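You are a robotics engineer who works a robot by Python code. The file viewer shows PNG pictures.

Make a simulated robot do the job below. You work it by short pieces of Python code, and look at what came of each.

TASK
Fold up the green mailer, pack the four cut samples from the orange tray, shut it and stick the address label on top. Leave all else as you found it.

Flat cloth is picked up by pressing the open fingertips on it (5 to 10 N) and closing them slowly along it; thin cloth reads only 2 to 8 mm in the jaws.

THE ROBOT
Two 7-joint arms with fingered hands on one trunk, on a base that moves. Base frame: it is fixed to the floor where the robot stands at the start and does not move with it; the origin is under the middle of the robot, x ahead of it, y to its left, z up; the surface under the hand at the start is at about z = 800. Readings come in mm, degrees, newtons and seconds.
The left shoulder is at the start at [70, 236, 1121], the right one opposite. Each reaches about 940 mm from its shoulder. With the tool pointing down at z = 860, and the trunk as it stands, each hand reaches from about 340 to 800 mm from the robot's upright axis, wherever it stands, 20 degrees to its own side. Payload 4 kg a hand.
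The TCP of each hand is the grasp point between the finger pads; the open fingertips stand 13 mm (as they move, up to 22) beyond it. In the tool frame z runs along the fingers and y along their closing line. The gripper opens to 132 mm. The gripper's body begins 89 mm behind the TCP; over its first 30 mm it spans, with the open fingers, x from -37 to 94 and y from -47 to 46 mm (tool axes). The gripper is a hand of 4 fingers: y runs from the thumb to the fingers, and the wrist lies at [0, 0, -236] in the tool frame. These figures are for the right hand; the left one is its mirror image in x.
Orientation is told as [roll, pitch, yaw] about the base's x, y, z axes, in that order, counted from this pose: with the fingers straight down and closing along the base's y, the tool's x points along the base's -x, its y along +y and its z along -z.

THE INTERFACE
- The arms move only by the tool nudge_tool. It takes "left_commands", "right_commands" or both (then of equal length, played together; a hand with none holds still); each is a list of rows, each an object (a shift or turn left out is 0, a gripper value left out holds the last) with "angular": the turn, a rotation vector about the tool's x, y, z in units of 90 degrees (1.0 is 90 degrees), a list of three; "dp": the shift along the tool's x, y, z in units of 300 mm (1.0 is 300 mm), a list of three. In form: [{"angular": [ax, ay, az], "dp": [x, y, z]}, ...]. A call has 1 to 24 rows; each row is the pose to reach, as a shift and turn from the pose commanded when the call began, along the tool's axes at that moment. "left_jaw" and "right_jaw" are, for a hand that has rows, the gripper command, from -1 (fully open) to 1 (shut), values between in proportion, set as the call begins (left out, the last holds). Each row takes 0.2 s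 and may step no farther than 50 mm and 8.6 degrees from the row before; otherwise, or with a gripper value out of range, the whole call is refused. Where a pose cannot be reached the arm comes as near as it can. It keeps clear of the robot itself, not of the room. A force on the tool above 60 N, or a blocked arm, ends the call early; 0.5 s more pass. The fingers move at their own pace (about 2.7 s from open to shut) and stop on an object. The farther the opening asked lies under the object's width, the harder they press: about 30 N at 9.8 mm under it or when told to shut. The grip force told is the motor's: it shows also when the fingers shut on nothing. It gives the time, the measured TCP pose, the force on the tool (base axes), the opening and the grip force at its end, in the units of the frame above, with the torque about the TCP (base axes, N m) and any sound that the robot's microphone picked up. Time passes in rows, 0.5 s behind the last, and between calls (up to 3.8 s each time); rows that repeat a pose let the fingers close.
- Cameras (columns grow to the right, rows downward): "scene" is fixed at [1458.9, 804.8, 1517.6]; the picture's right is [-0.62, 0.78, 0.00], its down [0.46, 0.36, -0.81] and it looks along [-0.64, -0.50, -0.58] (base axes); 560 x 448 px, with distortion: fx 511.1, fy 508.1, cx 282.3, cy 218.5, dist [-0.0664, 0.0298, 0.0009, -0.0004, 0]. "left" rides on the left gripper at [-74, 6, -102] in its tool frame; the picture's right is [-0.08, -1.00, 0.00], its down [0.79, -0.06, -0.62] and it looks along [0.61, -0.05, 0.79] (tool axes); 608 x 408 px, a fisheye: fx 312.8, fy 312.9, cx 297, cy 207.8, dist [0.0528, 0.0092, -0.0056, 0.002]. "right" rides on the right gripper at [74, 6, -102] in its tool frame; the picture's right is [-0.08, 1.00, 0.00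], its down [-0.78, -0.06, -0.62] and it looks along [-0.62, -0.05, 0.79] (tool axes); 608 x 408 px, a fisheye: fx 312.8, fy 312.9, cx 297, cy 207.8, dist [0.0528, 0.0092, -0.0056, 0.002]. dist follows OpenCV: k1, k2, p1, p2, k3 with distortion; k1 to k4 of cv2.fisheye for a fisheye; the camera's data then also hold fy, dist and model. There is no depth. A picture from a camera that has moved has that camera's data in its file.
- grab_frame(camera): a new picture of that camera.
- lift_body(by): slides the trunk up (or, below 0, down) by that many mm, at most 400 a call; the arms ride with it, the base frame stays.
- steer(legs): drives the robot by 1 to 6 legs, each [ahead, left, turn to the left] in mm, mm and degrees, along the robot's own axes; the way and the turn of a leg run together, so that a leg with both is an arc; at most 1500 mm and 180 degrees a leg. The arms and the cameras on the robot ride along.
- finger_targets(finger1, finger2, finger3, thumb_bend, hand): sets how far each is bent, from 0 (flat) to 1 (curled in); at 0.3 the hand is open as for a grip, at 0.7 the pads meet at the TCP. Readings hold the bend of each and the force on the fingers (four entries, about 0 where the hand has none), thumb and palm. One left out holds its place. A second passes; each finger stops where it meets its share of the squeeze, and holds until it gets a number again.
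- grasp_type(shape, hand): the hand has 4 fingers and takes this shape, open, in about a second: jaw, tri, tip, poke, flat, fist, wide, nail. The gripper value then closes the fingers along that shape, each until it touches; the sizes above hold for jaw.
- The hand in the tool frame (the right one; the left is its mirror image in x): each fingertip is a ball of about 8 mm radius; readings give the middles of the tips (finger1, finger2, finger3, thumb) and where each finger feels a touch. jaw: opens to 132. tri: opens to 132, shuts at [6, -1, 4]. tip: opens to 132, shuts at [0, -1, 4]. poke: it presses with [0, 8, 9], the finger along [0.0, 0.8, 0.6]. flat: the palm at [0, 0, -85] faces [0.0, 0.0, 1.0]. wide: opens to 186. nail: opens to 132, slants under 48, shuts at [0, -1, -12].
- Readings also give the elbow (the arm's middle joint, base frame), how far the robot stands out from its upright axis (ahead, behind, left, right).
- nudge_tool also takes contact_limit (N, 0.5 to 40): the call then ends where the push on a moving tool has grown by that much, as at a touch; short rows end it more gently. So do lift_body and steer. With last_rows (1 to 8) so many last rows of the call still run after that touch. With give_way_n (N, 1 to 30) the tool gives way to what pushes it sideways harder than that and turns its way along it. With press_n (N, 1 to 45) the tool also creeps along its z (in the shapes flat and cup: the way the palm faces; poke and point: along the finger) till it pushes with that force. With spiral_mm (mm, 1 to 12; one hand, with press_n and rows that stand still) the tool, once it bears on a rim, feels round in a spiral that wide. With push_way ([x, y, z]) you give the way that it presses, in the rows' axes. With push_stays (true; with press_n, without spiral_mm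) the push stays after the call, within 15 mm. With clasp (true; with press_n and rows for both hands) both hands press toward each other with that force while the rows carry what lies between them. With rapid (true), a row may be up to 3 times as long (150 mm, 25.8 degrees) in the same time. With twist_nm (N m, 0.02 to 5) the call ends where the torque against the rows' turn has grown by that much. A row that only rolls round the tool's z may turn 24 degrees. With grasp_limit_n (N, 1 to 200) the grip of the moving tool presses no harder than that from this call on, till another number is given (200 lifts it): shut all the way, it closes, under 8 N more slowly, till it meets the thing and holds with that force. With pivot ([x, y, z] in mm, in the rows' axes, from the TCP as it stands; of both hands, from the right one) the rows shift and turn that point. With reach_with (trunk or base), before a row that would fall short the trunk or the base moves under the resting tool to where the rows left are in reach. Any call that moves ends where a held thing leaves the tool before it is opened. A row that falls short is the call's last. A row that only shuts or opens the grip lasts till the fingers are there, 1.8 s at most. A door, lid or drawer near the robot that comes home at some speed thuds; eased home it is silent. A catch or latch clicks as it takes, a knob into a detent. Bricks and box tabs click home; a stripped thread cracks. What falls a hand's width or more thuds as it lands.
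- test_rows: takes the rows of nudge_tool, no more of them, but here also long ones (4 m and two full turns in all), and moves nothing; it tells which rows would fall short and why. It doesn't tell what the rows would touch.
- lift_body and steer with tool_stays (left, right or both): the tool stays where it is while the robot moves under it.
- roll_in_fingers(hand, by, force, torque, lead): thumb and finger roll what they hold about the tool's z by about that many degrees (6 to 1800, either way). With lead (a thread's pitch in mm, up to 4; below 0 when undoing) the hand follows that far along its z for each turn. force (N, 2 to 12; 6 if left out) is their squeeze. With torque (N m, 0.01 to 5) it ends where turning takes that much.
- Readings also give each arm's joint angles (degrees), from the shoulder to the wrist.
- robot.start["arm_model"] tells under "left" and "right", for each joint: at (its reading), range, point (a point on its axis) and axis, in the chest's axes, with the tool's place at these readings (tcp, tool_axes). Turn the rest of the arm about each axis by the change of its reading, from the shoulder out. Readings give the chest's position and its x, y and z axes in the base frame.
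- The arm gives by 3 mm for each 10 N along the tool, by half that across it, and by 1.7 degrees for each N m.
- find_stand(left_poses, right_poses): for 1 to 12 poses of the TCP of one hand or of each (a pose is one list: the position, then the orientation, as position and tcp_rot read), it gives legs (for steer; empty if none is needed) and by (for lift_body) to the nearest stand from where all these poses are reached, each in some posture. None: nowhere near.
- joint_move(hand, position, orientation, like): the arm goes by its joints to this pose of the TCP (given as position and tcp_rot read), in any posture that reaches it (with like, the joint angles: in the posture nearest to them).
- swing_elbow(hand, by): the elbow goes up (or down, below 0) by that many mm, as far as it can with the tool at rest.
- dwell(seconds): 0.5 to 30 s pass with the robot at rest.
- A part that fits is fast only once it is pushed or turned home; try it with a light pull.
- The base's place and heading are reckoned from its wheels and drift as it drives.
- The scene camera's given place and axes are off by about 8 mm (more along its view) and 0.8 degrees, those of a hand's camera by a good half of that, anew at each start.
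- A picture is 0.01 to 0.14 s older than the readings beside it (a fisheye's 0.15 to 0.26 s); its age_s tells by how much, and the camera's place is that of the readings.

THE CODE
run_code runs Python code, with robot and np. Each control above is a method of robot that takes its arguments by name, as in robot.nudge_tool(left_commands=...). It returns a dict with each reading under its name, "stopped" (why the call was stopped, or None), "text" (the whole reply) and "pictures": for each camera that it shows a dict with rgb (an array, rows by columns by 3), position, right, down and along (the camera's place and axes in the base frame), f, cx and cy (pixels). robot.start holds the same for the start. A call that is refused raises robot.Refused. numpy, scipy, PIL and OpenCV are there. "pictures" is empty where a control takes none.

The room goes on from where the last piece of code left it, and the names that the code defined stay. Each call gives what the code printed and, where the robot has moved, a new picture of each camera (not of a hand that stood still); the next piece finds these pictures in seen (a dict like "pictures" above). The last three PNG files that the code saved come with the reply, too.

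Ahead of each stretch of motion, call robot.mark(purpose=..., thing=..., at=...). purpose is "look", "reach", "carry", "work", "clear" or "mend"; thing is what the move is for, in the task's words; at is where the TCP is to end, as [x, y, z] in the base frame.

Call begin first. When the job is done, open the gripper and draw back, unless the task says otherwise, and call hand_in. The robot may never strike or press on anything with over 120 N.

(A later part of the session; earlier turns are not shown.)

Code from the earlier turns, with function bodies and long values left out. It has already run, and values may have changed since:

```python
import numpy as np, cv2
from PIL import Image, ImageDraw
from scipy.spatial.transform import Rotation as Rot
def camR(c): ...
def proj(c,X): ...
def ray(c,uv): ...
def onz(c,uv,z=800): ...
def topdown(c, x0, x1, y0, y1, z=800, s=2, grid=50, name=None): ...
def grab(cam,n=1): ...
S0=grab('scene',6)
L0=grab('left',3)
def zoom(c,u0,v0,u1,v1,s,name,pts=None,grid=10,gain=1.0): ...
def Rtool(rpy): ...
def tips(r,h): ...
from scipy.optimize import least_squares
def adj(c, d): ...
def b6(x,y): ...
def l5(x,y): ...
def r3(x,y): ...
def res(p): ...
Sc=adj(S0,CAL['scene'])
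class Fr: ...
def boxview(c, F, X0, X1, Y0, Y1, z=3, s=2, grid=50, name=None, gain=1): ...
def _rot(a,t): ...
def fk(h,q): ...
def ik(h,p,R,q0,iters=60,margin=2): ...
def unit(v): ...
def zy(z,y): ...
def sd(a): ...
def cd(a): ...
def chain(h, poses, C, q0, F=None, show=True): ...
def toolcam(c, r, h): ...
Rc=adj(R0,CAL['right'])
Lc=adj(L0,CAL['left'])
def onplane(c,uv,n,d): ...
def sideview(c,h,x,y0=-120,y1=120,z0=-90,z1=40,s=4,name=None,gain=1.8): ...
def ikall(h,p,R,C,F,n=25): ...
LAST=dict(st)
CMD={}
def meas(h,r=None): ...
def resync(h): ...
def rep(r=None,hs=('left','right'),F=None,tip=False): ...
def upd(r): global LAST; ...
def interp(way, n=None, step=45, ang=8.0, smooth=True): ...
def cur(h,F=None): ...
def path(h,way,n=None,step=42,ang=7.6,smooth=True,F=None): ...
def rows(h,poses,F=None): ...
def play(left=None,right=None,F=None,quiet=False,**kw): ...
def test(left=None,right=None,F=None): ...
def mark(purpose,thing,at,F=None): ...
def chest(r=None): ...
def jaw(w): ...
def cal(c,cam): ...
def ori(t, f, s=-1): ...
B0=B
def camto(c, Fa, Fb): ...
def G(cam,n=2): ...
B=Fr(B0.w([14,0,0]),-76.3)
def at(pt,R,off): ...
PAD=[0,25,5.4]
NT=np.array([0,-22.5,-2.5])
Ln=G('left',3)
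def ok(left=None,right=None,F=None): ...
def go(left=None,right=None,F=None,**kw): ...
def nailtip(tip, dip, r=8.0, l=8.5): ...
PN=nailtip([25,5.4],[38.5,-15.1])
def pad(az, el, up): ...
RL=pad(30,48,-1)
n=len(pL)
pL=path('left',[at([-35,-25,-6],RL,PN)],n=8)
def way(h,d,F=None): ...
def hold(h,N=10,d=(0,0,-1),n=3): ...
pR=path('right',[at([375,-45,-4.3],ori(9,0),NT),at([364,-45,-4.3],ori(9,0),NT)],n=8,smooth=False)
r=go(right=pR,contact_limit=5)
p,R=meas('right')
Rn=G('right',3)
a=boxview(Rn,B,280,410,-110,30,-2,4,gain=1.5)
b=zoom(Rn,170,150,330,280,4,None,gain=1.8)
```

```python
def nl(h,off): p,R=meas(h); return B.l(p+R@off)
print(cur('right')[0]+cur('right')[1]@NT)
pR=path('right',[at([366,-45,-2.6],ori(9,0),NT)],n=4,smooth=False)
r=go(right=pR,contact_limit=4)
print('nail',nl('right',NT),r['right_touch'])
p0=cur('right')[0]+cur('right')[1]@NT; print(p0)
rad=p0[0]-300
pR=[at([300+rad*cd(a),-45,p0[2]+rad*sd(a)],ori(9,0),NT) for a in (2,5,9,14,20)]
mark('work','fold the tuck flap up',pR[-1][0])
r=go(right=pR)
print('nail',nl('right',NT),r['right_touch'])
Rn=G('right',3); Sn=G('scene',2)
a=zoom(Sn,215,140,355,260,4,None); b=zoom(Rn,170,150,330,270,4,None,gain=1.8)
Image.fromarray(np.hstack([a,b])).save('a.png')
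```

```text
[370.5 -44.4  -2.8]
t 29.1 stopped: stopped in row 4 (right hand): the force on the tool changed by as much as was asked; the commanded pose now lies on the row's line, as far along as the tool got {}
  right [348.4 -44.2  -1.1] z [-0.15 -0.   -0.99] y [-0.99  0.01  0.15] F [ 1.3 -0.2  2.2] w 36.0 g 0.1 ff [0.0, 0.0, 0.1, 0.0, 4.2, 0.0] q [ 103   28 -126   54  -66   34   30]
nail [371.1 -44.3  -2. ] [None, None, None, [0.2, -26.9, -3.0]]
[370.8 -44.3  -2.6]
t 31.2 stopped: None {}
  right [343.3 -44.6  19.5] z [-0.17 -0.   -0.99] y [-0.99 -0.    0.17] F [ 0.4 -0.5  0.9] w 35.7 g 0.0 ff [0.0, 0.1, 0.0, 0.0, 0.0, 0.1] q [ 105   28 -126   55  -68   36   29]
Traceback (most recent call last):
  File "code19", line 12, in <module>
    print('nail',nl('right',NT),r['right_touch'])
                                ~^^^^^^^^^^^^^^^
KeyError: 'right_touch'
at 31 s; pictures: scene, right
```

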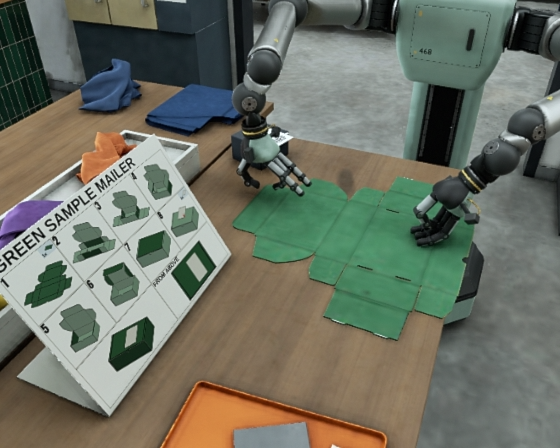

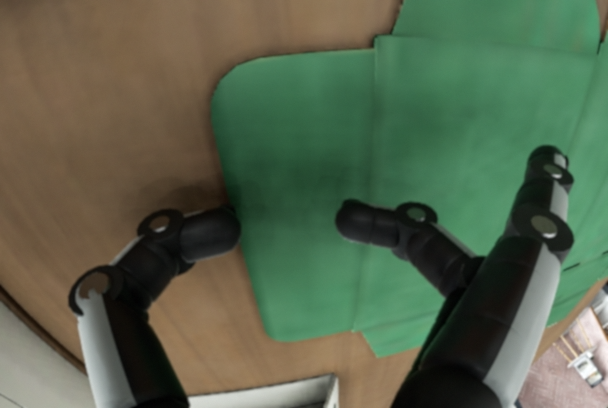

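```python
print(LAST.get('left_still pressing with'),LAST['left_wrist_force'])
O=ori(6,0)
mark('mend','get the nail under the tuck flap',at([368,-45,-2.6],O,NT)[0])
pR=[at(p,O,NT) for p in ([373,-45,12],[376,-45,3],[376,-45,-1.5],[375,-45,-2.6],[373,-45,-2.6],[370.5,-45,-2.6],[368,-45,-2.6],[368,-45,-2.6],[368,-45,-2.6])]
r=go(right=pR)
print('nail',nl('right',NT),r.get('right_touch'),np.array(r['right_mean force'])@B.R,r['right_fingertips']); rep(tip=True)
Rn=G('right',3)
a=boxview(Rn,B,280,410,-110,30,-1,4,gain=1.5); b=zoom(Rn,170,150,330,280,4,None,gain=2.2)
Image.fromarray(np.hstack([a,b])).save('a.png')
```

```text
10 [-0.1, -0.9, 10.5]
t 33.1 stopped: None {}
  right [347.6 -44.9  -0.9] z [-0.11 -0.   -0.99] y [-0.99 -0.    0.11] F [ 1.7  0.3 -0.2] w 35.8 g 0.0 ff [0.0, 0.1, 0.1, 0.1, 2.3, 0.0] q [ 103   27 -126   55  -67   32   30]
nail [370.2 -44.9  -0.9] [None, None, None, [-2.8, -23.6, -3.2]] [ 2.1 -0.2  0.3] [[23.0, 101.8, -11.6], [0.1, 24.5, -10.7], [-23.3, 102.0, -12.1], [-0.5, -28.8, -11.8]]
t 33.1 stopped: None {}
  left [-25.1 -21.4  28.7] z [ 0.58  0.34 -0.74] y [-0.64 -0.37 -0.67] F [ 0.2 -1.1 10.1] w 33.2 g 5.3 ff [2.0, 6.4, 2.2, 0.0, 0.0, 0.0] q [  96   36 -110   84  -31   12  -94]
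     tips [[-48.4, -8.4, 9.3], [-38.6, -29.4, 8.2], [-24.8, -47.2, 8.8], [-63.6, -43.9, 37.0]]
  right [347.6 -44.9  -0.9] z [-0.11 -0.   -0.99] y [-0.99 -0.    0.11] F [ 1.7  0.3 -0.2] w 35.8 g 0.0 ff [0.0, 0.1, 0.1, 0.1, 2.3, 0.0] q [ 103   27 -126   55  -67   32   30]
     tips [[247.8, -68.3, 22.0], [324.4, -45.1, 12.5], [247.5, -22.0, 22.5], [377.5, -44.3, 7.6]]
at 33 s; pictures: scene, right, a.png
```

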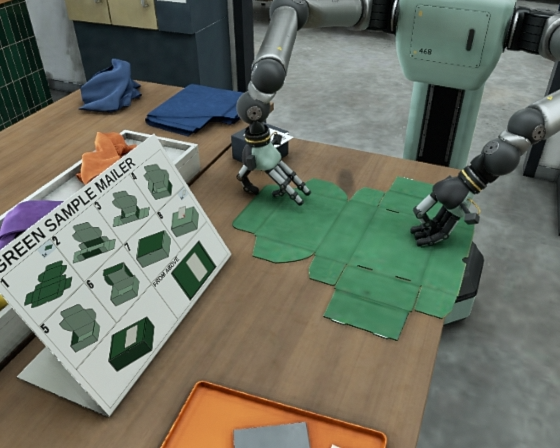

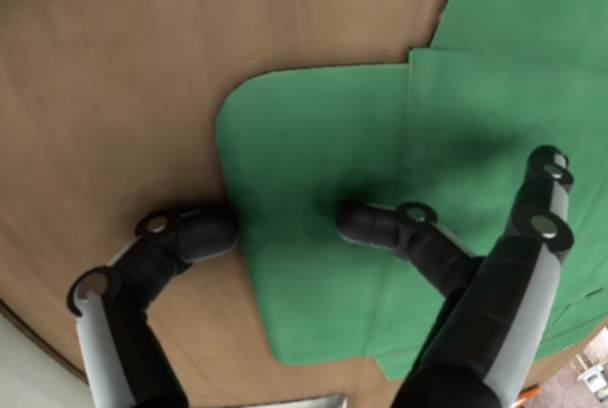

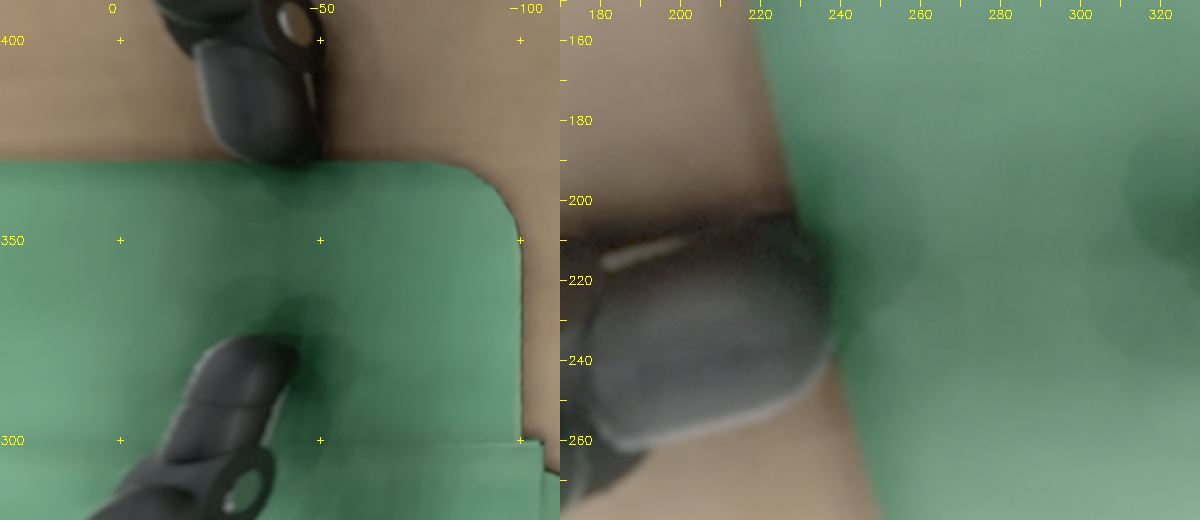

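```python
def arc(a,rad): return at([298.6+rad*cd(a),-45,-2.6+rad*sd(a)],O,NT)
pR=[arc(0,68),arc(1.5,67.8),arc(4,67.5),arc(8,67.2),arc(13,67),arc(19,66.8),arc(25,66.6),arc(25,66.6),arc(25,66.6)]
mark('work','fold the tuck flap up',pR[-1][0])
r=go(right=pR)
print('nail',nl('right',NT),r.get('right_touch'),np.array(r['right_mean force'])@B.R,r['right_fingertips'][3])
Rn=G('right',2); Sn=G('scene',2)
a=zoom(Sn,215,140,355,260,4,None); b=zoom(Rn,170,150,330,270,4,None,gain=1.8)
Image.fromarray(np.hstack([a,b])).save('a.png')
```

```text
t 35.4 stopped: None {}
  right [336.3 -45.8  25.5] z [-0.11 -0.   -0.99] y [-0.99 -0.    0.11] F [-0.1 -0.1  0.8] w 34.9 g 0.0 ff [0.0, 0.0, 0.1, 0.1, 0.1, 0.0] q [ 106   26 -126   56  -70   33   31]
nail [359.  -45.7  25.5] None [ 0.1 -0.1 -0.1] [0.1, -28.1, -12.1]
at 35 s; pictures: scene, right, a.png
```

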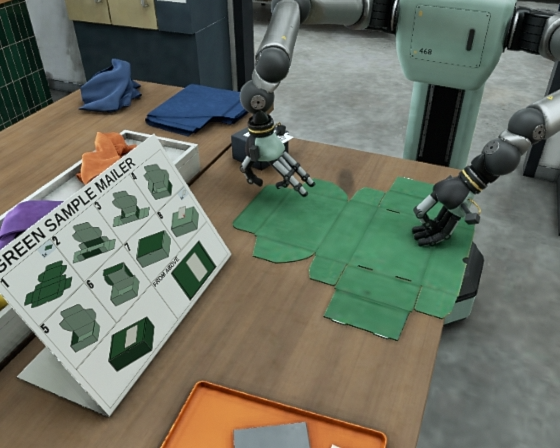

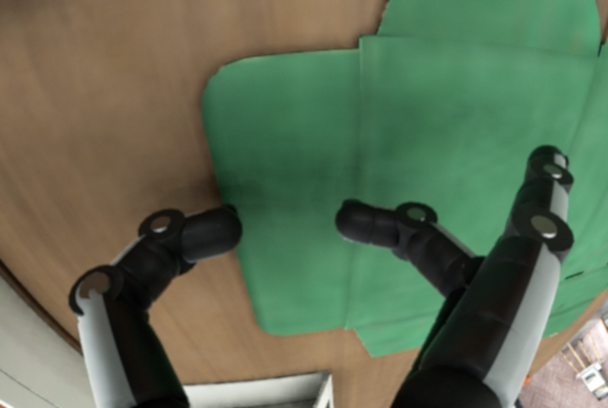

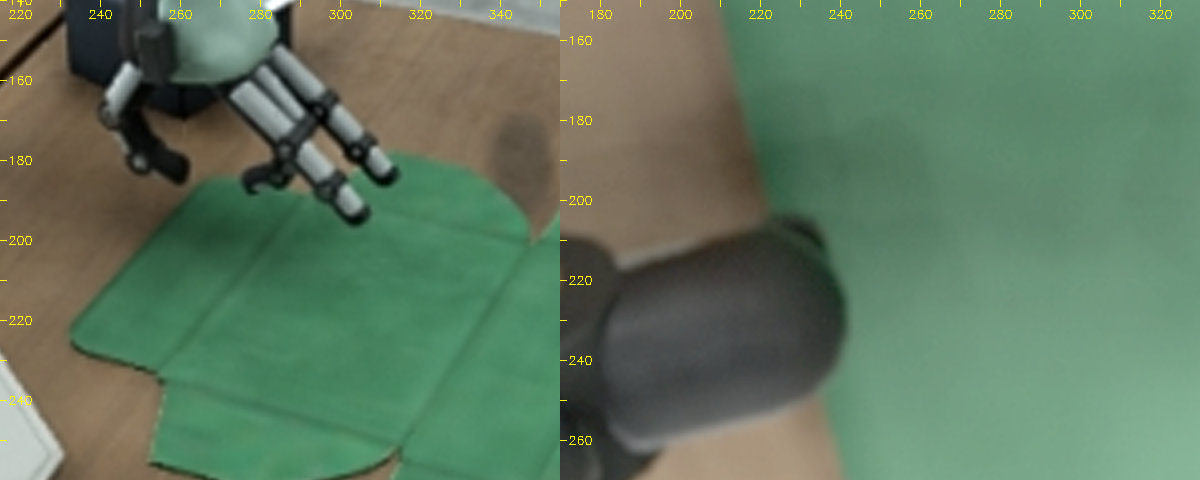

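```python
resync('right')
O=ori(5,0)
mark('mend','get the nail under the tuck flap',at([366,-45,-3],O,NT)[0])
pR=[at(p,O,NT) for p in ([368,-45,17],[376,-45,7],[378,-45,0],[378,-45,-1.5])]
r=go(right=pR)
pR=[at(p,O,NT) for p in ([378,-45,-1.5],[378,-45,-1.5],[378,-45,-1.5],[376,-45,-1.5],[374,-45,-1.5],[372,-45,-1.5],[370,-45,-1.5],[368,-45,-1.5],[366,-45,-1.5],[365,-45,-1.5],[365,-45,-1.5],[365,-45,-1.5],[365,-45,-1.5])]
r=go(right=pR,press_n=3,push_way=way('right',[0,0,-1]))
print('nail',nl('right',NT),r.get('right_touch'),np.array(r['right_mean force'])@B.R,r['right_fingertips']); rep(tip=True)
Rn=G('right',3)
a=boxview(Rn,B,280,410,-110,30,-1,4,gain=1.5); b=zoom(Rn,190,180,270,245,8,None,gain=2.2)
Image.fromarray(np.hstack([a,b])).save('a.png')
```

```text
t 36.1 stopped: stopped in row 2 (left hand): the held thing left the tool; the commanded pose is now the measured one {}
  right [336.5 -45.8  25.7] z [-0.11  0.   -0.99] y [-0.99 -0.01  0.11] F [-0.4 -0.3 -0.2] w 34.9 g 0.1 ff [0.1, 0.0, 0.0, 0.0, 0.0, 0.1] q [ 106   26 -125   56  -70   33   30]
t 39.2 stopped: None {}
  right [346.3 -44.3  -1.8] z [-0.08 -0.   -1.  ] y [-1.    0.01  0.08] F [6.5 0.4 3.5] w 36.8 g 0.1 ff [0.0, 0.0, 0.1, 0.0, 8.0, 0.0] q [ 102   26 -126   54  -69   30   31]
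nail [368.9 -44.5  -1.2] [None, None, None, [-0.6, -26.0, -3.0]] [4.7 0.5 3.7] [[23.0, 101.8, -11.6], [-0.5, 25.7, -11.2], [-23.3, 102.0, -12.1], [-0.4, -28.4, -11.8]]
t 39.2 stopped: None {}
  left [-24.  -21.3  28.3] z [ 0.58  0.34 -0.74] y [-0.64 -0.37 -0.67] F [-1.8  0.4 10.9] w 32.4 g 6.0 ff [0.2, 7.0, 4.2, 0.0, 0.0, 0.0] q [  96   36 -110   84  -31   12  -94]
     tips [[-47.6, -8.0, 9.0], [-37.9, -29.5, 8.5], [-23.6, -47.8, 8.6], [-63.1, -42.9, 36.8]]
  right [346.3 -44.3  -1.8] z [-0.08 -0.   -1.  ] y [-1.    0.01  0.08] F [6.5 0.4 3.5] w 36.8 g 0.1 ff [0.0, 0.0, 0.1, 0.0, 8.0, 0.0] q [ 102   26 -126   54  -69   30   31]
     tips [[245.6, -66.6, 18.1], [321.6, -43.6, 11.5], [245.8, -20.3, 18.6], [375.5, -44.1, 7.6]]
at 39 s; pictures: scene, right, a.png
```

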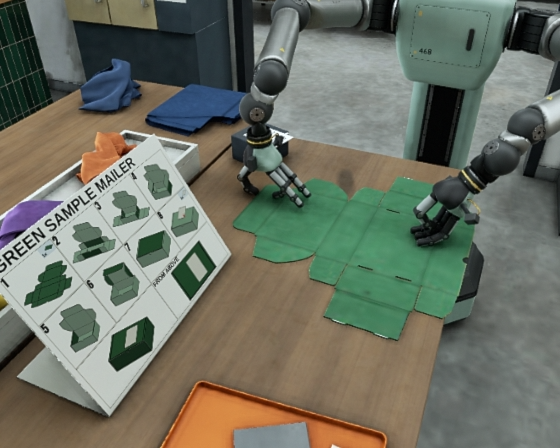

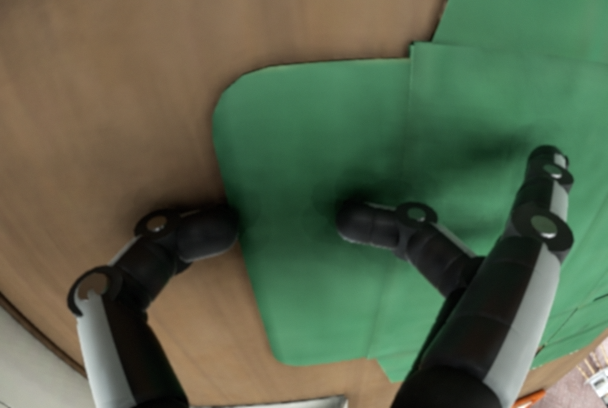

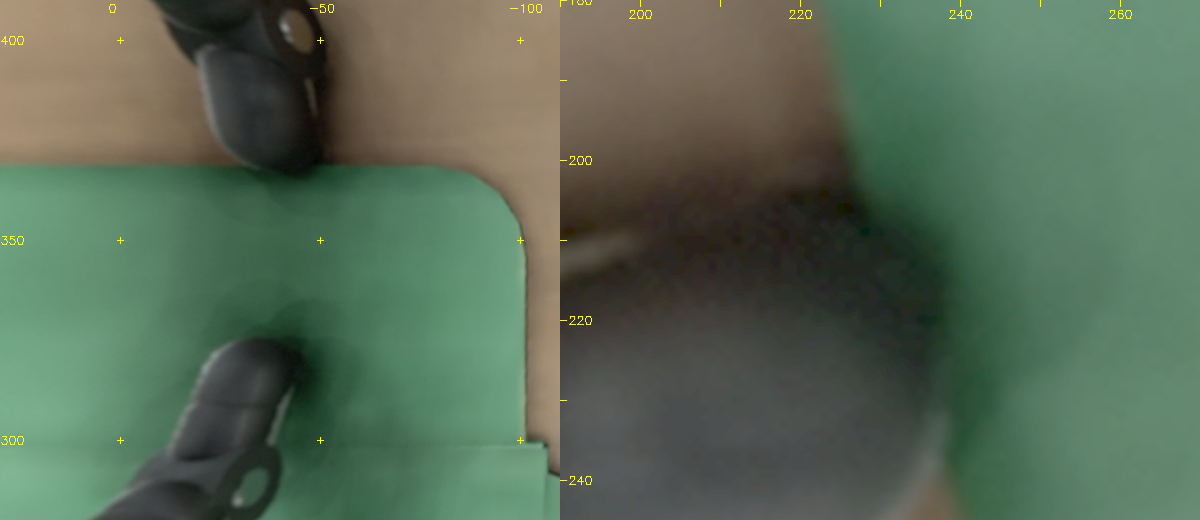

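```python
def go(left=None,right=None,F=None,may=False,**kw):
    if not ok(left,right,F): raise RuntimeError('not in reach')
    r=play(left,right,F,**kw)
    if r['stopped'] and not may and 'contact_limit' not in kw: raise RuntimeError('stopped: '+r['stopped'])
    return r
print(LAST.get('left_still pressing with'))
p0=cur('right')[0]+cur('right')[1]@NT; print(p0)
pR=[at(p0+[-(69-np.sqrt(69**2-h*h)),0,h],O,NT) for h in (0.5,1,1.7,2.5,3.5,5,7,10,13,13,13)]
mark('work','fold the tuck flap up',pR[-1][0])
r=go(right=pR,press_n=4.5,push_way=way('right',[-1,0,0]),contact_limit=None,may=True) if False else go(right=pR,press_n=4.5,push_way=way('right',[-1,0,0]),may=True)
print('nail',nl('right',NT),r.get('right_touch'),np.array(r['right_mean force'])@B.R,r['right_fingertips'][3])
Rn=G('right',2); Sn=G('scene',2)
a=zoom(Sn,215,140,355,260,4,None); b=zoom(Rn,170,150,330,270,4,None,gain=1.8)
Image.fromarray(np.hstack([a,b])).save('a.png')
```

```text
10
[367.9 -44.5  -2.3]
t 41.8 stopped: None {}
  right [347.3 -45.2   8.9] z [-0.09  0.   -1.  ] y [-1.   -0.    0.09] F [3.  0.5 0.1] w 35.1 g 0.1 ff [0.0, 0.0, 0.1, 0.0, 3.6, 0.0] q [ 104   27 -125   55  -69   31   30]
nail [369.9 -45.1   9.3] [None, None, None, [1.3, -20.9, -3.9]] [ 4.   0.3 -0.1] [-0.1, -26.9, -13.3]
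at 42 s; pictures: scene, right, a.png
```

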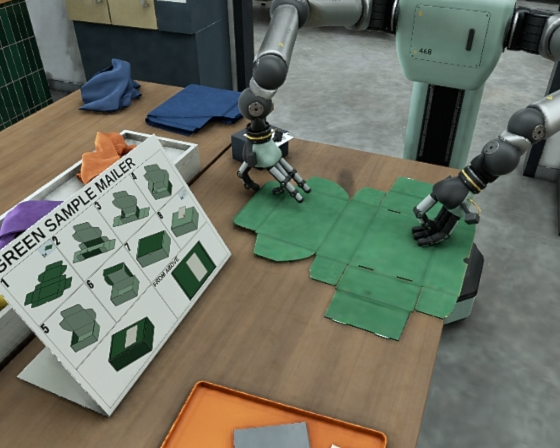

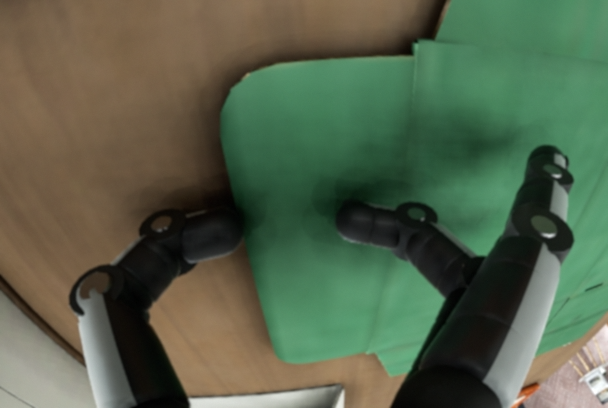

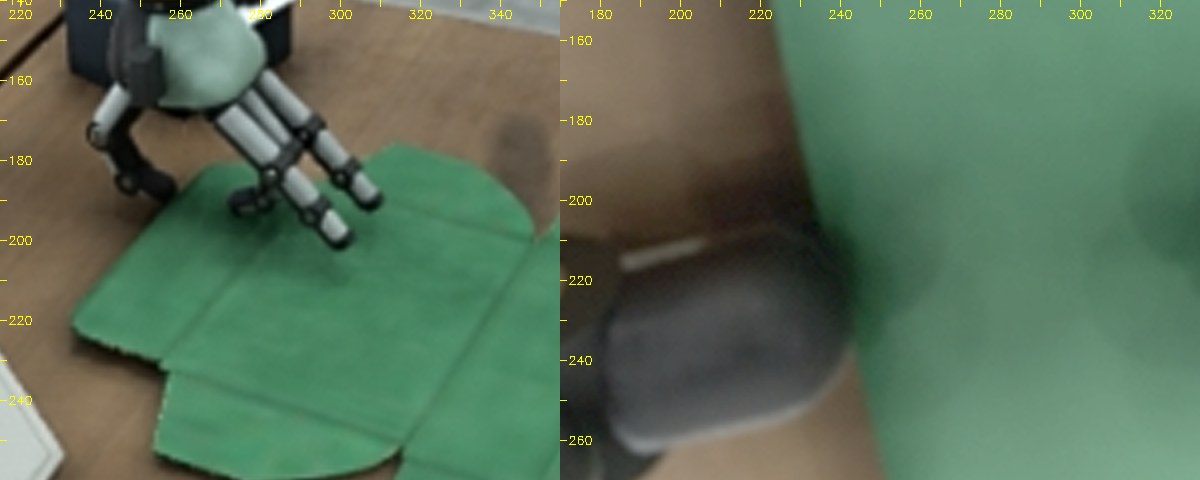

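```python
p0=cur('right')[0]+cur('right')[1]@NT; print(p0)
rad=np.hypot(p0[0]-79,p0[2]+1); a0=np.degrees(np.arctan2(p0[2]+1,p0[0]-79))
pR=[at([79+rad*cd(a),p0[1],-1+rad*sd(a)],O,NT) for a in a0+np.array([0.5,1.3,2.4,3.8,5.4,7,8.6,10,11,11,11])]
mark('work','fold the back wall up',pR[-1][0])
r=go(right=pR,press_n=3.5,push_way=way('right',[-1,0,-0.2]),may=True)
print('nail',nl('right',NT),r.get('right_touch'),np.array(r['right_mean force'])@B.R,r['right_fingertips'][3])
Rn=G('right',2); Sn=G('scene',2)
a=zoom(Sn,215,110,415,300,4,'a.png')
```

```text
[369.5 -45.2   9.2]
t 44.3 stopped: None {}
  right [336.2 -44.7  64. ] z [-0.09 -0.   -1.  ] y [-1.    0.    0.09] F [ 4.1  0.1 -0.9] w 35.8 g 0.1 ff [0.0, 0.1, 0.1, 0.0, 4.1, 0.1] q [ 109   24 -125   54  -75   34   28]
nail [358.8 -44.7  64.6] [None, None, None, [2.8, -21.6, -3.1]] [ 4.1 -0.1 -0.1] [0.1, -28.2, -12.2]
at 44 s; pictures: scene, right, a.png
```

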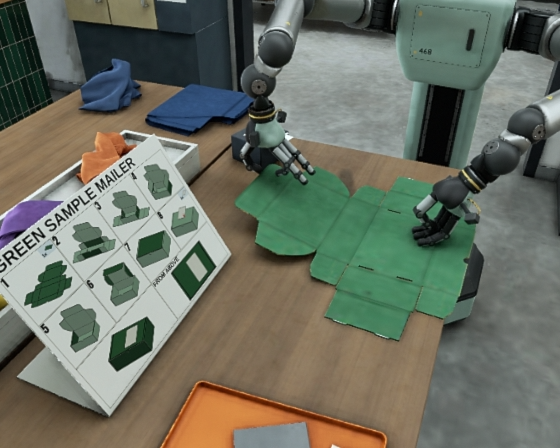

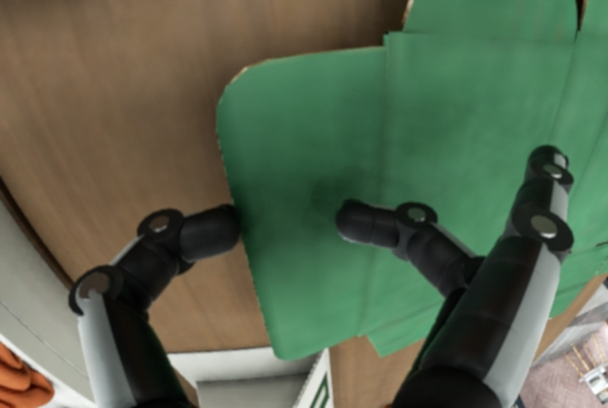

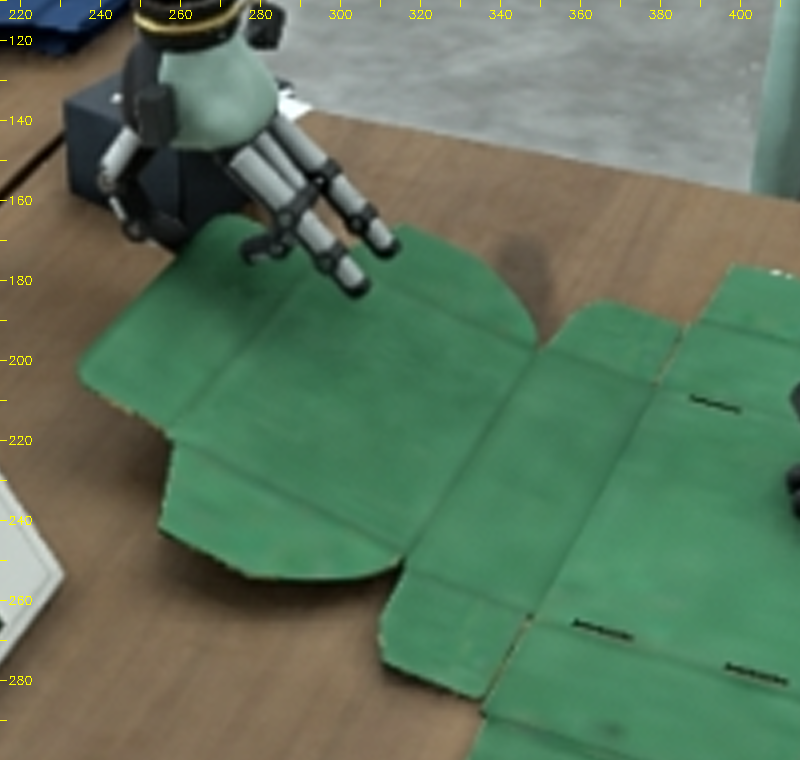

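```python
B=Fr([B.o[0],B.o[1],800.0],B.h)
D=dict(hx=76.2,hy=116.5,H=74.5,ear=71.5,out=77.5,top=7,inn=72,lid=147,lidw=107,tuck=69.5,tuckw=103,dust=68)
def Rx(a): return Rot.from_euler('x',a,degrees=True).as_matrix()
def Ry(a): return Rot.from_euler('y',a,degrees=True).as_matrix()
def Rz(a): return Rot.from_euler('z',a,degrees=True).as_matrix()
A0=dict(x=1.7,y=1.5,yaw=0,F=0,Bk=0,lid=0,tuck=0,dL=0,dR=0,eFL=0,eFR=0,eBL=0,eBR=0,sL=0,sR=0,t1L=0,t2L=0,t1R=0,t2R=0)
def model(A):
    hx,hy,H=D['hx'],D['hy'],D['H']; out={}
    def child(T,o,Rr): return (T[0]+T[1]@np.array(o,float),T[1]@Rr)
    def put(n,T,pts): out[n]=T[0]+np.array([[p[0],p[1],0] for p in pts],float)@T[1].T
    T0=(np.array([A['x'],A['y'],1.0]),Rz(A['yaw']))
    put('base',T0,[(-hx,-hy),(-hx,hy),(hx,hy),(hx,-hy)])
    for w,sx in (('F',-1),('B',1)):
        Tw=child(T0,[sx*hx,0,0],Ry(-sx*A['F' if w=='F' else 'Bk']))
        put('w'+w,Tw,[(0,-hy),(0,hy),(sx*H,hy),(sx*H,-hy)])
        for s,sy in (('L',1),('R',-1)):
            Te=child(Tw,[0,sy*(hy-1),0],Rx(sy*A['e'+w+s]))
            put('e'+w+s,Te,[(sx*3,0),(sx*3,sy*D['ear']),(sx*56,sy*D['ear']),(sx*70,sy*42),(sx*72,0)])
        if w=='B':
            Tl=child(Tw,[H,0,0],Ry(-A['lid'])); lw=D['lidw']
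            put('lid',Tl,[(0,-lw),(0,lw),(D['lid'],lw),(D['lid'],-lw)])
            Tt=child(Tl,[D['lid'],0,0],Ry(-A['tuck'])); tw=D['tuckw']; t=D['tuck']
            put('tuck',Tt,[(0,-tw),(0,tw),(t-18,tw),(t-5,tw-5),(t,tw-18),(t,-tw+18),(t-5,-tw+5),(t-18,-tw)])
            for s,sy in (('L',1),('R',-1)):
                Td=child(Tl,[0,sy*lw,0],Rx(sy*A['d'+s])); d=D['dust']
                put('d'+s,Td,[(2,0),(9,sy*22),(28,sy*46),(62,sy*d),(118,sy*d),(141,0)])
    for s,sy in (('L',1),('R',-1)):
        Ts=child(T0,[0,sy*(hy+0.5),0],Rx(sy*A['s'+s]))
        put('s'+s,Ts,[(-hx,0),(-hx,sy*D['out']),(hx,sy*D['out']),(hx,0)])
        T1=child(Ts,[0,sy*D['out'],0],Rx(sy*A['t1'+s])); T2=child(T1,[0,sy*D['top'],0],Rx(sy*A['t2'+s]))
        put('i'+s,T2,[(-72,0),(-70,sy*D['inn']),(70,sy*D['inn']),(72,0)])
    return out
def overlay(c,A,box,s,name=None,gain=1,extra=None):
    z=zoom(c,*box,s,None,gain=gain)
    for n,P in model(A).items():
        Q=np.concatenate([np.linspace(P[i],P[(i+1)%len(P)],8) for i in range(len(P))])
        uv=(proj(c,B.w(Q))-box[:2])*s
        cv2.polylines(z,[np.clip(uv,-5000,5000).round().astype(np.int32)],True,(255,60,255),1,cv2.LINE_AA)
    if extra is not None:
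        for p in (proj(c,B.w(extra))-box[:2])*s: cv2.circle(z,(int(p[0]),int(p[1])),3,(255,0,0),1)
    if name: Image.fromarray(z).save(name)
    return z
M=model(A0)
obs=[(M['iR'][1],b6(1354,140)),(M['iR'][2],b6(1030,65)),(M['iL'][1],b6(1035,1046)),(M['iL'][2],b6(588,902)),
(M['eFR'][2],b6(1476,282)),(M['wF'][3],b6(1494,386)),(M['base'][0],b6(1305,345)),(M['base'][1],b6(1174,720)),(M['base'][2],b6(727,592)),(M['base'][3],b6(916,248)),
(M['eBR'][2],b6(833,129)),(M['dR'][4],b6(521,76)),(M['dL'][4],b6(162,541)),(M['dL'][5],b6(184,422)),(M['eBL'][2],b6(504,676)),(M['eFL'][2],b6(1305,914)),(M['wF'][2],b6(1396,784)),(M['sL'][2],b6(655,735)),(M['sL'][1],b6(1118,874))]
X=np.array([o[0] for o in obs])+[0,0,1]; U=np.array([o[1] for o in obs])
Sbase=camto(Sc,B0,Fr([B.o[0],B.o[1],802.5],B.h))
tR=tips(LAST,'right'); uR=np.array([(215+385/4,110+244/4),(215+252/4,110+251/4),(215+354/4,110+284/4)])
def res(d):
    c=adj(Sbase,d); return np.r_[(proj(c,B.w(X))-U).ravel()/0.6,(proj(c,tR[:3])-uR).ravel()/0.7,d[:3]/8,d[3:]/0.5]
s=least_squares(res,np.zeros(6)); print(s.x,np.abs(s.fun).max(),s.fun[38:44])
Sfix=adj(Sbase,s.x); BS=B
def G(cam,n=2):
    c=grab(cam,n)
    if cam!='scene': return cal(c,cam)
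    c2=camto(Sfix,BS,B); c2['rgb']=c['rgb']; return c2
Sn=G('scene',3)
def bcam(c):
    c2=dict(c); c2['position']=B.l(c['position'])
    for k in ('right','down','along'): c2[k]=np.array(c[k])@B.R
    return c2
def onY(c,uv,Y): return onplane(bcam(c),uv,[0,1,0],Y)
for uv,Y in (((215+170/4,110+432/4),104.5),((215+402/4,110+556/4),112),((215+528/4,110+615/4),118),((215+162/4,110+526/4),176.5)): print(onY(Sn,uv,Y))
A=dict(A0,Bk=5,lid=8,tuck=8)
overlay(Sn,A,(215,130,490,350),4,'a.png')
```

```text
[-5.2 10.6  3.7  0.4  0.2  0.3] 1.666129977456389 [-0.2  0.3 -0.6 -1.7  0.1 -0.7]
[290.7 104.5  47.5]
[151. 112.  13.]
[ 78.1 118.    2.6]
[259.1 176.5  44.4]
at 44 s; pictures: a.png
```

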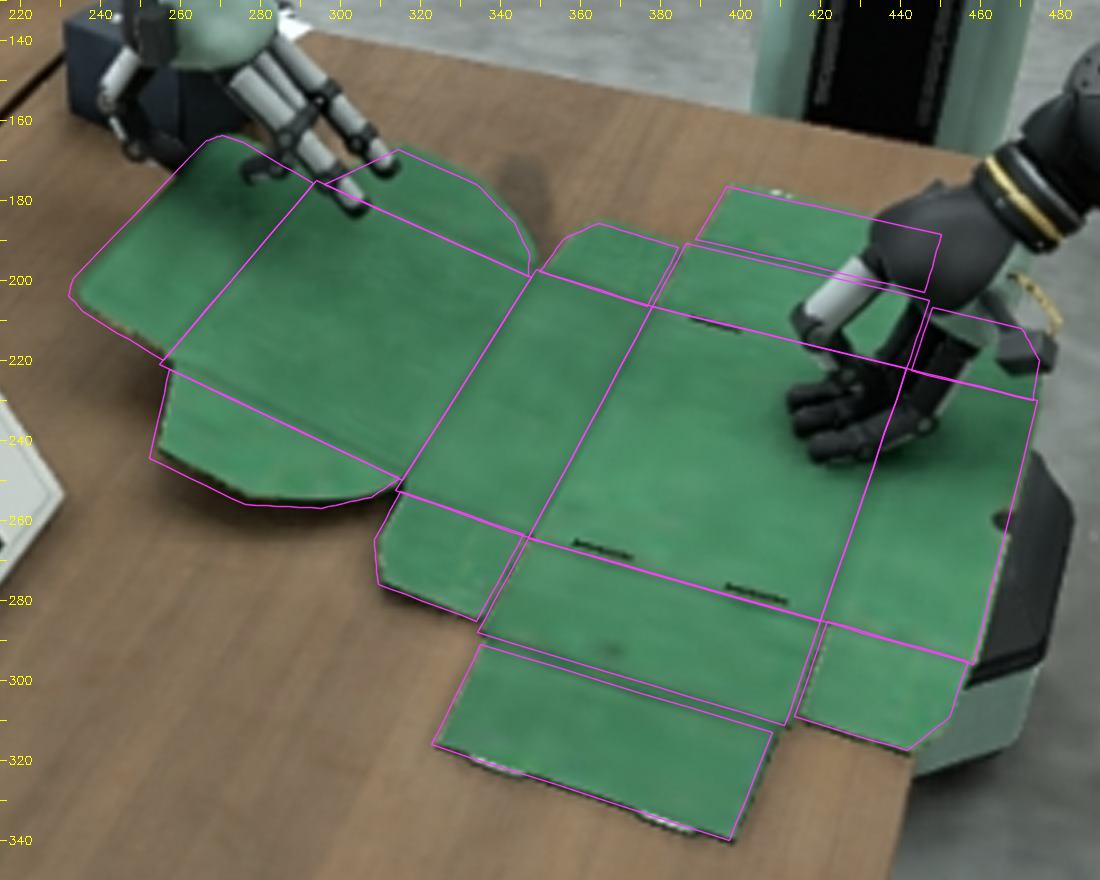

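```python
resync('right')
p0=cur('right')[0]+cur('right')[1]@NT; print(p0)
rad=np.hypot(p0[0]-78,p0[2]-1); a0=np.degrees(np.arctan2(p0[2]-1,p0[0]-78)); print(rad,a0)
pR=[at([78+(rad-0.07*(a-a0))*cd(a),p0[1],1+(rad-0.07*(a-a0))*sd(a)],O,NT) for a in a0+np.array([0.7,2,3.6,5.4,7.4,9.4,11.4,13.4,15.4,17.2,18.8,20,20,20])]
mark('work','fold the back wall up',pR[-1][0])
r=go(right=pR,press_n=3.2,push_way=way('right',[-cd(24),0,-sd(24)]),may=True)
print('nail',nl('right',NT),r.get('right_touch'),np.array(r['right_mean force'])@B.R,r['right_wrist_force'],r['right_finger forces'])
Sn=G('scene',2)
def edgefit(c,A,keys,box=None,it=3,show=False,panels=None):
    # fit the named angles so that the model's outline meets the green region's outline
    rgb=c['rgb'].astype(float); g=rgb[...,1]-0.5*(rgb[...,0]+rgb[...,2]); g=g/(rgb.sum(-1)/3+20)
    tgt=np.clip((g-0.03)/0.2,0,1); dark=(rgb.sum(-1)<130)|((np.abs(g)<0.03)&(rgb[...,2]>=rgb[...,0]-4))
    w=1-cv2.dilate(dark.astype(np.uint8),np.ones((3,3),np.uint8)).astype(float) if False else np.ones_like(tgt)
    from scipy.optimize import minimize
    def cost(v):
        a=dict(A); a.update(zip(keys,v)); m=np.zeros((rgb.shape[0]*2,rgb.shape[1]*2),np.uint8)
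        for n,P in model(a).items():
            cv2.fillPoly(m,[((proj(c,B.w(P))*2+0.5)*16).round().astype(np.int32)],255,cv2.LINE_AA,4)
        m=cv2.resize(m,(rgb.shape[1],rgb.shape[0]),interpolation=cv2.INTER_AREA)/255.
        d=(m-tgt); d=np.where(d>0,d*np.where(dark,0.3,1),-d)
        return d[box[1]:box[3],box[0]:box[2]].sum()
    v=np.array([A[k] for k in keys],float)
    for i in range(it):
        s=minimize(cost,v,method='Nelder-Mead',options=dict(initial_simplex=np.vstack([v,v+np.eye(len(v))*6/(i+1)]),xatol=0.2,fatol=0.5)); v=s.x
    a=dict(A); a.update(zip(keys,v)); print({k:round(float(a[k]),1) for k in keys},'cost %.0f'%s.fun); return a
A=edgefit(Sn,dict(A0,Bk=22,lid=12,tuck=4,x=0),['Bk','lid','tuck','x'],(220,100,490,350))
overlay(Sn,A,(215,100,415,300),4,'a.png');
```

```text
[358.2 -44.7  67.3]
287.92462487235565 13.309817199520245
t 47.6 stopped: None {}
  right [287.8 -43.  155.7] z [-0.09 -0.01 -1.  ] y [-1.   -0.    0.09] F [-0.2  0.8  0.3] w 34.4 g 0.2 ff [0.1, 0.0, 0.0, 0.0, 0.1, 0.0] q [ 116   17 -126   48  -84   41   26]
nail [310.4 -42.9 156.2] None [ 0.   0.1 -0.1] [0.7, 0.4, 0.3] [0.1, 0.0, 0.0, 0.0, 0.1, 0.0]
{'Bk': 3.4, 'lid': -4.3, 'tuck': 1.7, 'x': -1.6} cost 3861
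at 48 s; pictures: scene, right, a.png
```

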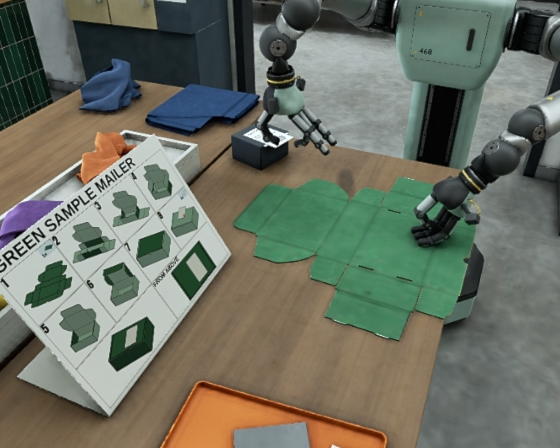

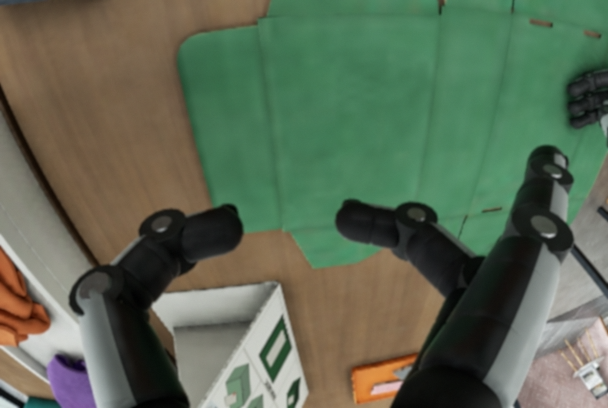

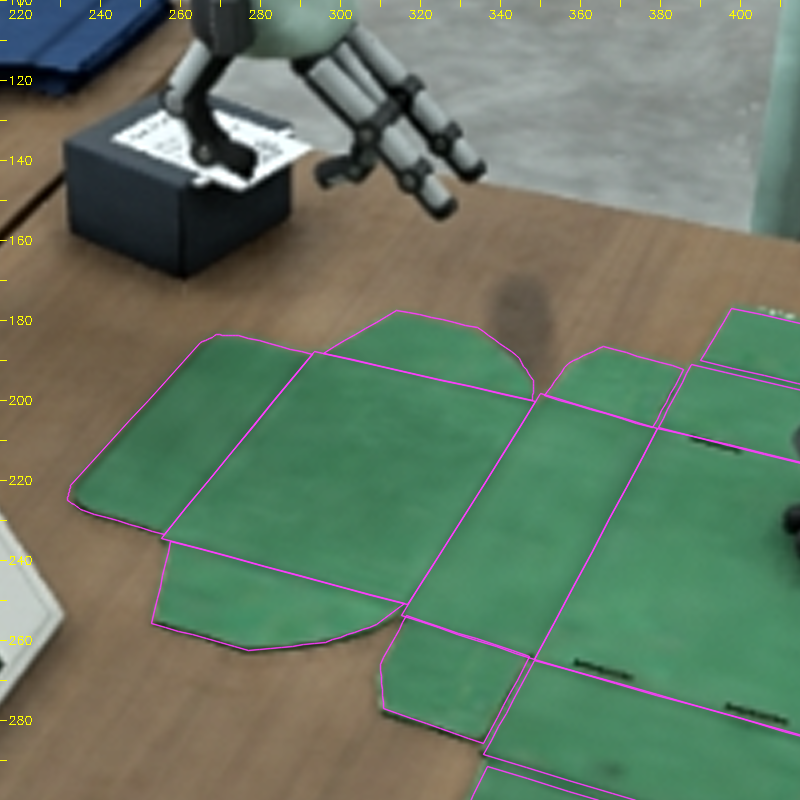

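```python
def tri(obs):
    Am=np.zeros((3,3)); b=np.zeros(3)
    for c,uv in obs:
        v=ray(c,uv)[0]; Pm=np.eye(3)-np.outer(v,v); Am+=Pm; b+=Pm@c['position']
    X=np.linalg.solve(Am,b); return X,[float(np.round(np.linalg.norm(proj(c,X)-uv),1)) for c,uv in obs]
Bz=Fr([B0.o[0],B0.o[1],800.],B0.h)
Rc0=camto(Rc,Bz,B); Lc0=camto(Lc,Bz,B); S00=dict(Sn); S00['rgb']=S0['rgb']
a=zoom(S00,225,115,305,175,8,None); b=zoom(L0,420,0,580,120,4,None)
Image.fromarray(np.hstack([a,b])).save('a.png')
for uv in (b6(1495,46),b6(1278,1078),(418.5,445),(300,140.5)): print(B.l(onz(Sn,uv,800)))
```

```text
[-114.3 -382.8    0. ]
[-136.3  255.2    0. ]
[-147.   456.5    0. ]
[ 384.7 -358.4    0. ]
at 48 s; pictures: a.png
```

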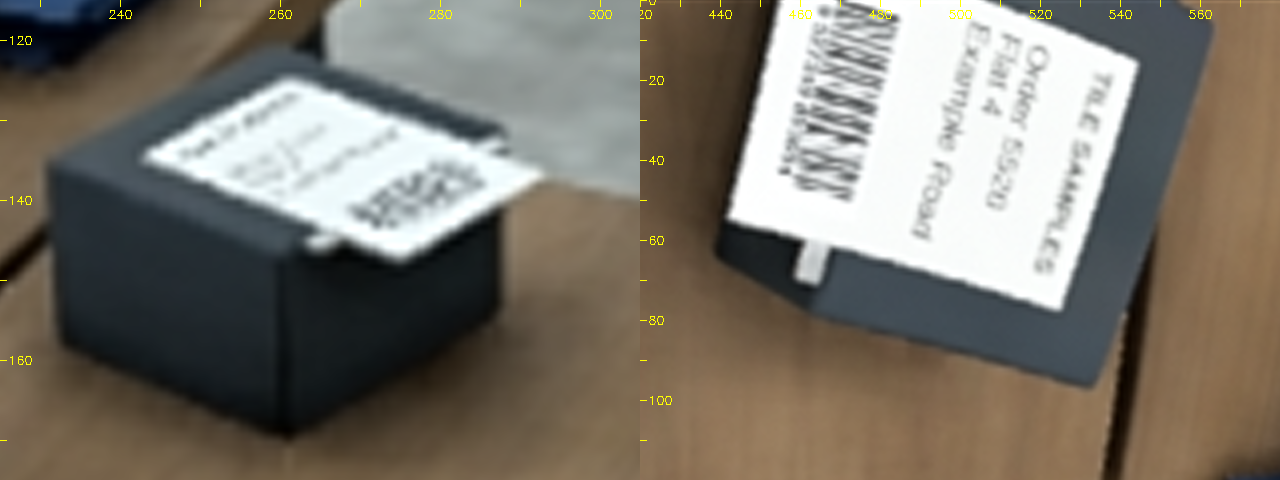

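```python
def s8(x,y): return (225+x/8,115+y/8)
def l4(x,y): return (420+(x-640)/4,y/4)
LAB={}
for n,o in {'freeR':[(S00,s8(546,174)),(Lc0,l4(727,219)),(Rc0,r3(551,203))],'freeL':[(S00,s8(394,262)),(Rc0,r3(485,425))],'backR':[(S00,s8(290,78)),(Lc0,l4(1061,311)),(Rc0,r3(242,160))],'backL':[(S00,s8(141,157)),(Lc0,l4(1139,63))]}.items():
    X,e=tri(o); LAB[n]=B.l(X); print(n,B.l(X),e)
resync('left')
p,R=cur('left')
pL=[(p+[-d,0,0],R) for d in (0,0,3,8,14,20,26,30,31)]
mark('work','slide the green mailer over the table edge',pL[-1][0])
r=go(left=pL,press_n=8,push_way=way('left',[0,0,-1]),may=True); rep(tip=True,hs=['left'])
Sn=G('scene',2)
A=edgefit(Sn,dict(A0,x=-28),['x','y','yaw'],(220,165,500,360))
overlay(Sn,A,(215,150,515,360),3,'a.png');
```

```text
freeR [ 354.6 -235.6   75.5] [0.2, 0.6, 0.3]
freeL [ 373.1 -159.6   74.9] [0.6, 1.4]
backR [ 465.9 -264.6   76.2] [0.6, 0.7, 1.2]
backL [ 484.6 -191.    75.6] [0.4, 0.8]
t 49.8 stopped: None {}
  left [-53.8 -21.5  31.7] z [ 0.58  0.34 -0.74] y [-0.64 -0.37 -0.67] F [ 3.4 -0.1  8.1] w 32.6 g 4.5 ff [2.2, 4.3, 1.7, 0.1, 0.1, 0.0] q [  96   39 -111   85  -31   14  -96]
t 49.8 stopped: None {}
  left [-53.8 -21.5  31.7] z [ 0.58  0.34 -0.74] y [-0.64 -0.37 -0.67] F [ 3.4 -0.1  8.1] w 32.6 g 4.5 ff [2.2, 4.3, 1.7, 0.1, 0.1, 0.0] q [  96   39 -111   85  -31   14  -96]
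     tips [[-76.9, -8.6, 11.5], [-68.2, -29.0, 10.8], [-53.4, -47.9, 11.6], [-93.0, -43.9, 38.3]]
{'x': -1.0, 'y': 1.3, 'yaw': -0.2} cost 2193
at 50 s; pictures: scene, left, a.png
```

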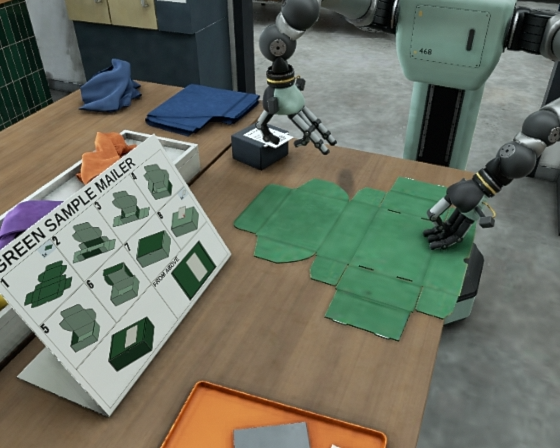

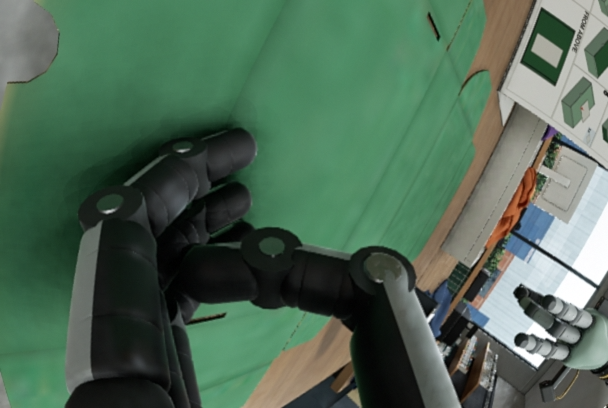

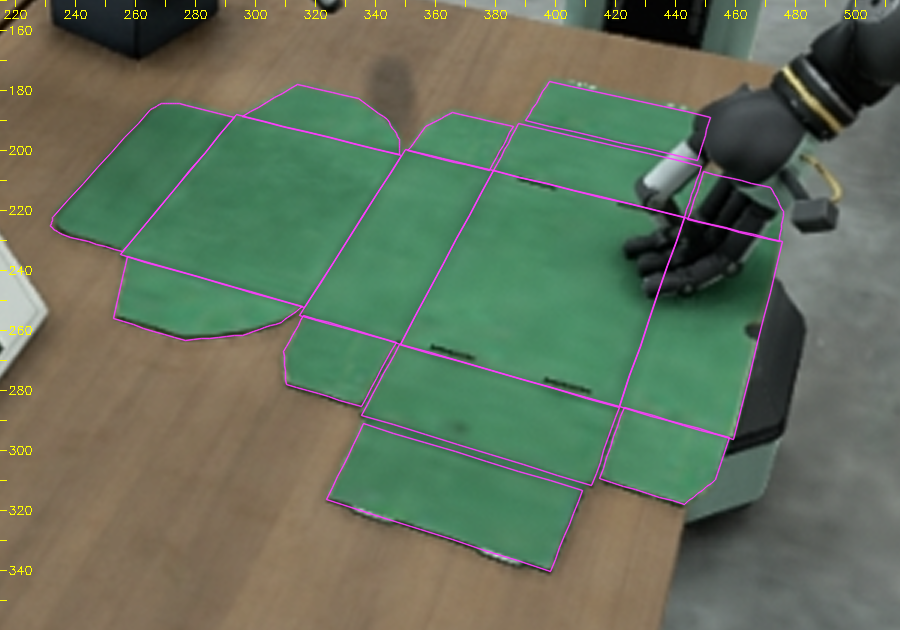

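```python
resync('left'); resync('right')
RL2=pad(2,52,-1)
pL=path('left',[at([-80,-33,24],pad(25,49,-1),PAD),at([-125,-52,25],pad(8,51,-1),PAD),at([-146,-62,17],RL2,PAD),at([-146,-62,12],RL2,PAD)],n=9)
OH=ori(35,0); TH=np.array([0,-28.3,-12.5])
pR=path('right',[at([392,-20,130],OH,TH)],n=9)
mark('reach','green mailer, overhanging front edge',pL[-1][0])
r=go(left=pL,right=pR); rep(tip=True)
Ln=G('left',2)
boxview(Ln,B,-190,-60,-200,30,2,4,name='a.png',gain=1.5,grid=25);
```

```text
t 50.7 stopped: stopped in row 3 (left hand): the held thing left the tool; the commanded pose is now the measured one {}
  left [-68.9 -25.   37.6] z [ 0.59  0.28 -0.76] y [-0.68 -0.33 -0.65] F [-0.8  1.  -0.5] w 31.7 g 0.0 ff [0.1, 0.0, 0.1, 0.1, 0.0, 0.0] q [  98   39 -112   83  -33   20 -101]
  right [300.1 -38.  152.2] z [-0.18 -0.   -0.98] y [-0.98 -0.    0.18] F [-0.8  1.  -0.2] w 34.4 g 0.0 ff [0.1, 0.0, 0.0, 0.0, 0.0, 0.0] q [ 115   19 -128   48  -80   46   25]
Traceback (most recent call last):
  File "code29", line 8, in <module>
    r=go(left=pL,right=pR); rep(tip=True)
  File "code23", line 5, in go
    if r['stopped'] and not may and 'contact_limit' not in kw: raise RuntimeError('stopped: '+r['stopped'])
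                                                               ^^^^^^^^^^^^^^^^^^^^^^^^^^^^^^^^^^^^^^^^^^^^
RuntimeError: stopped: stopped in row 3 (left hand): the held thing left the tool; the commanded pose is now the measured one
at 51 s; pictures: scene, right, left
```

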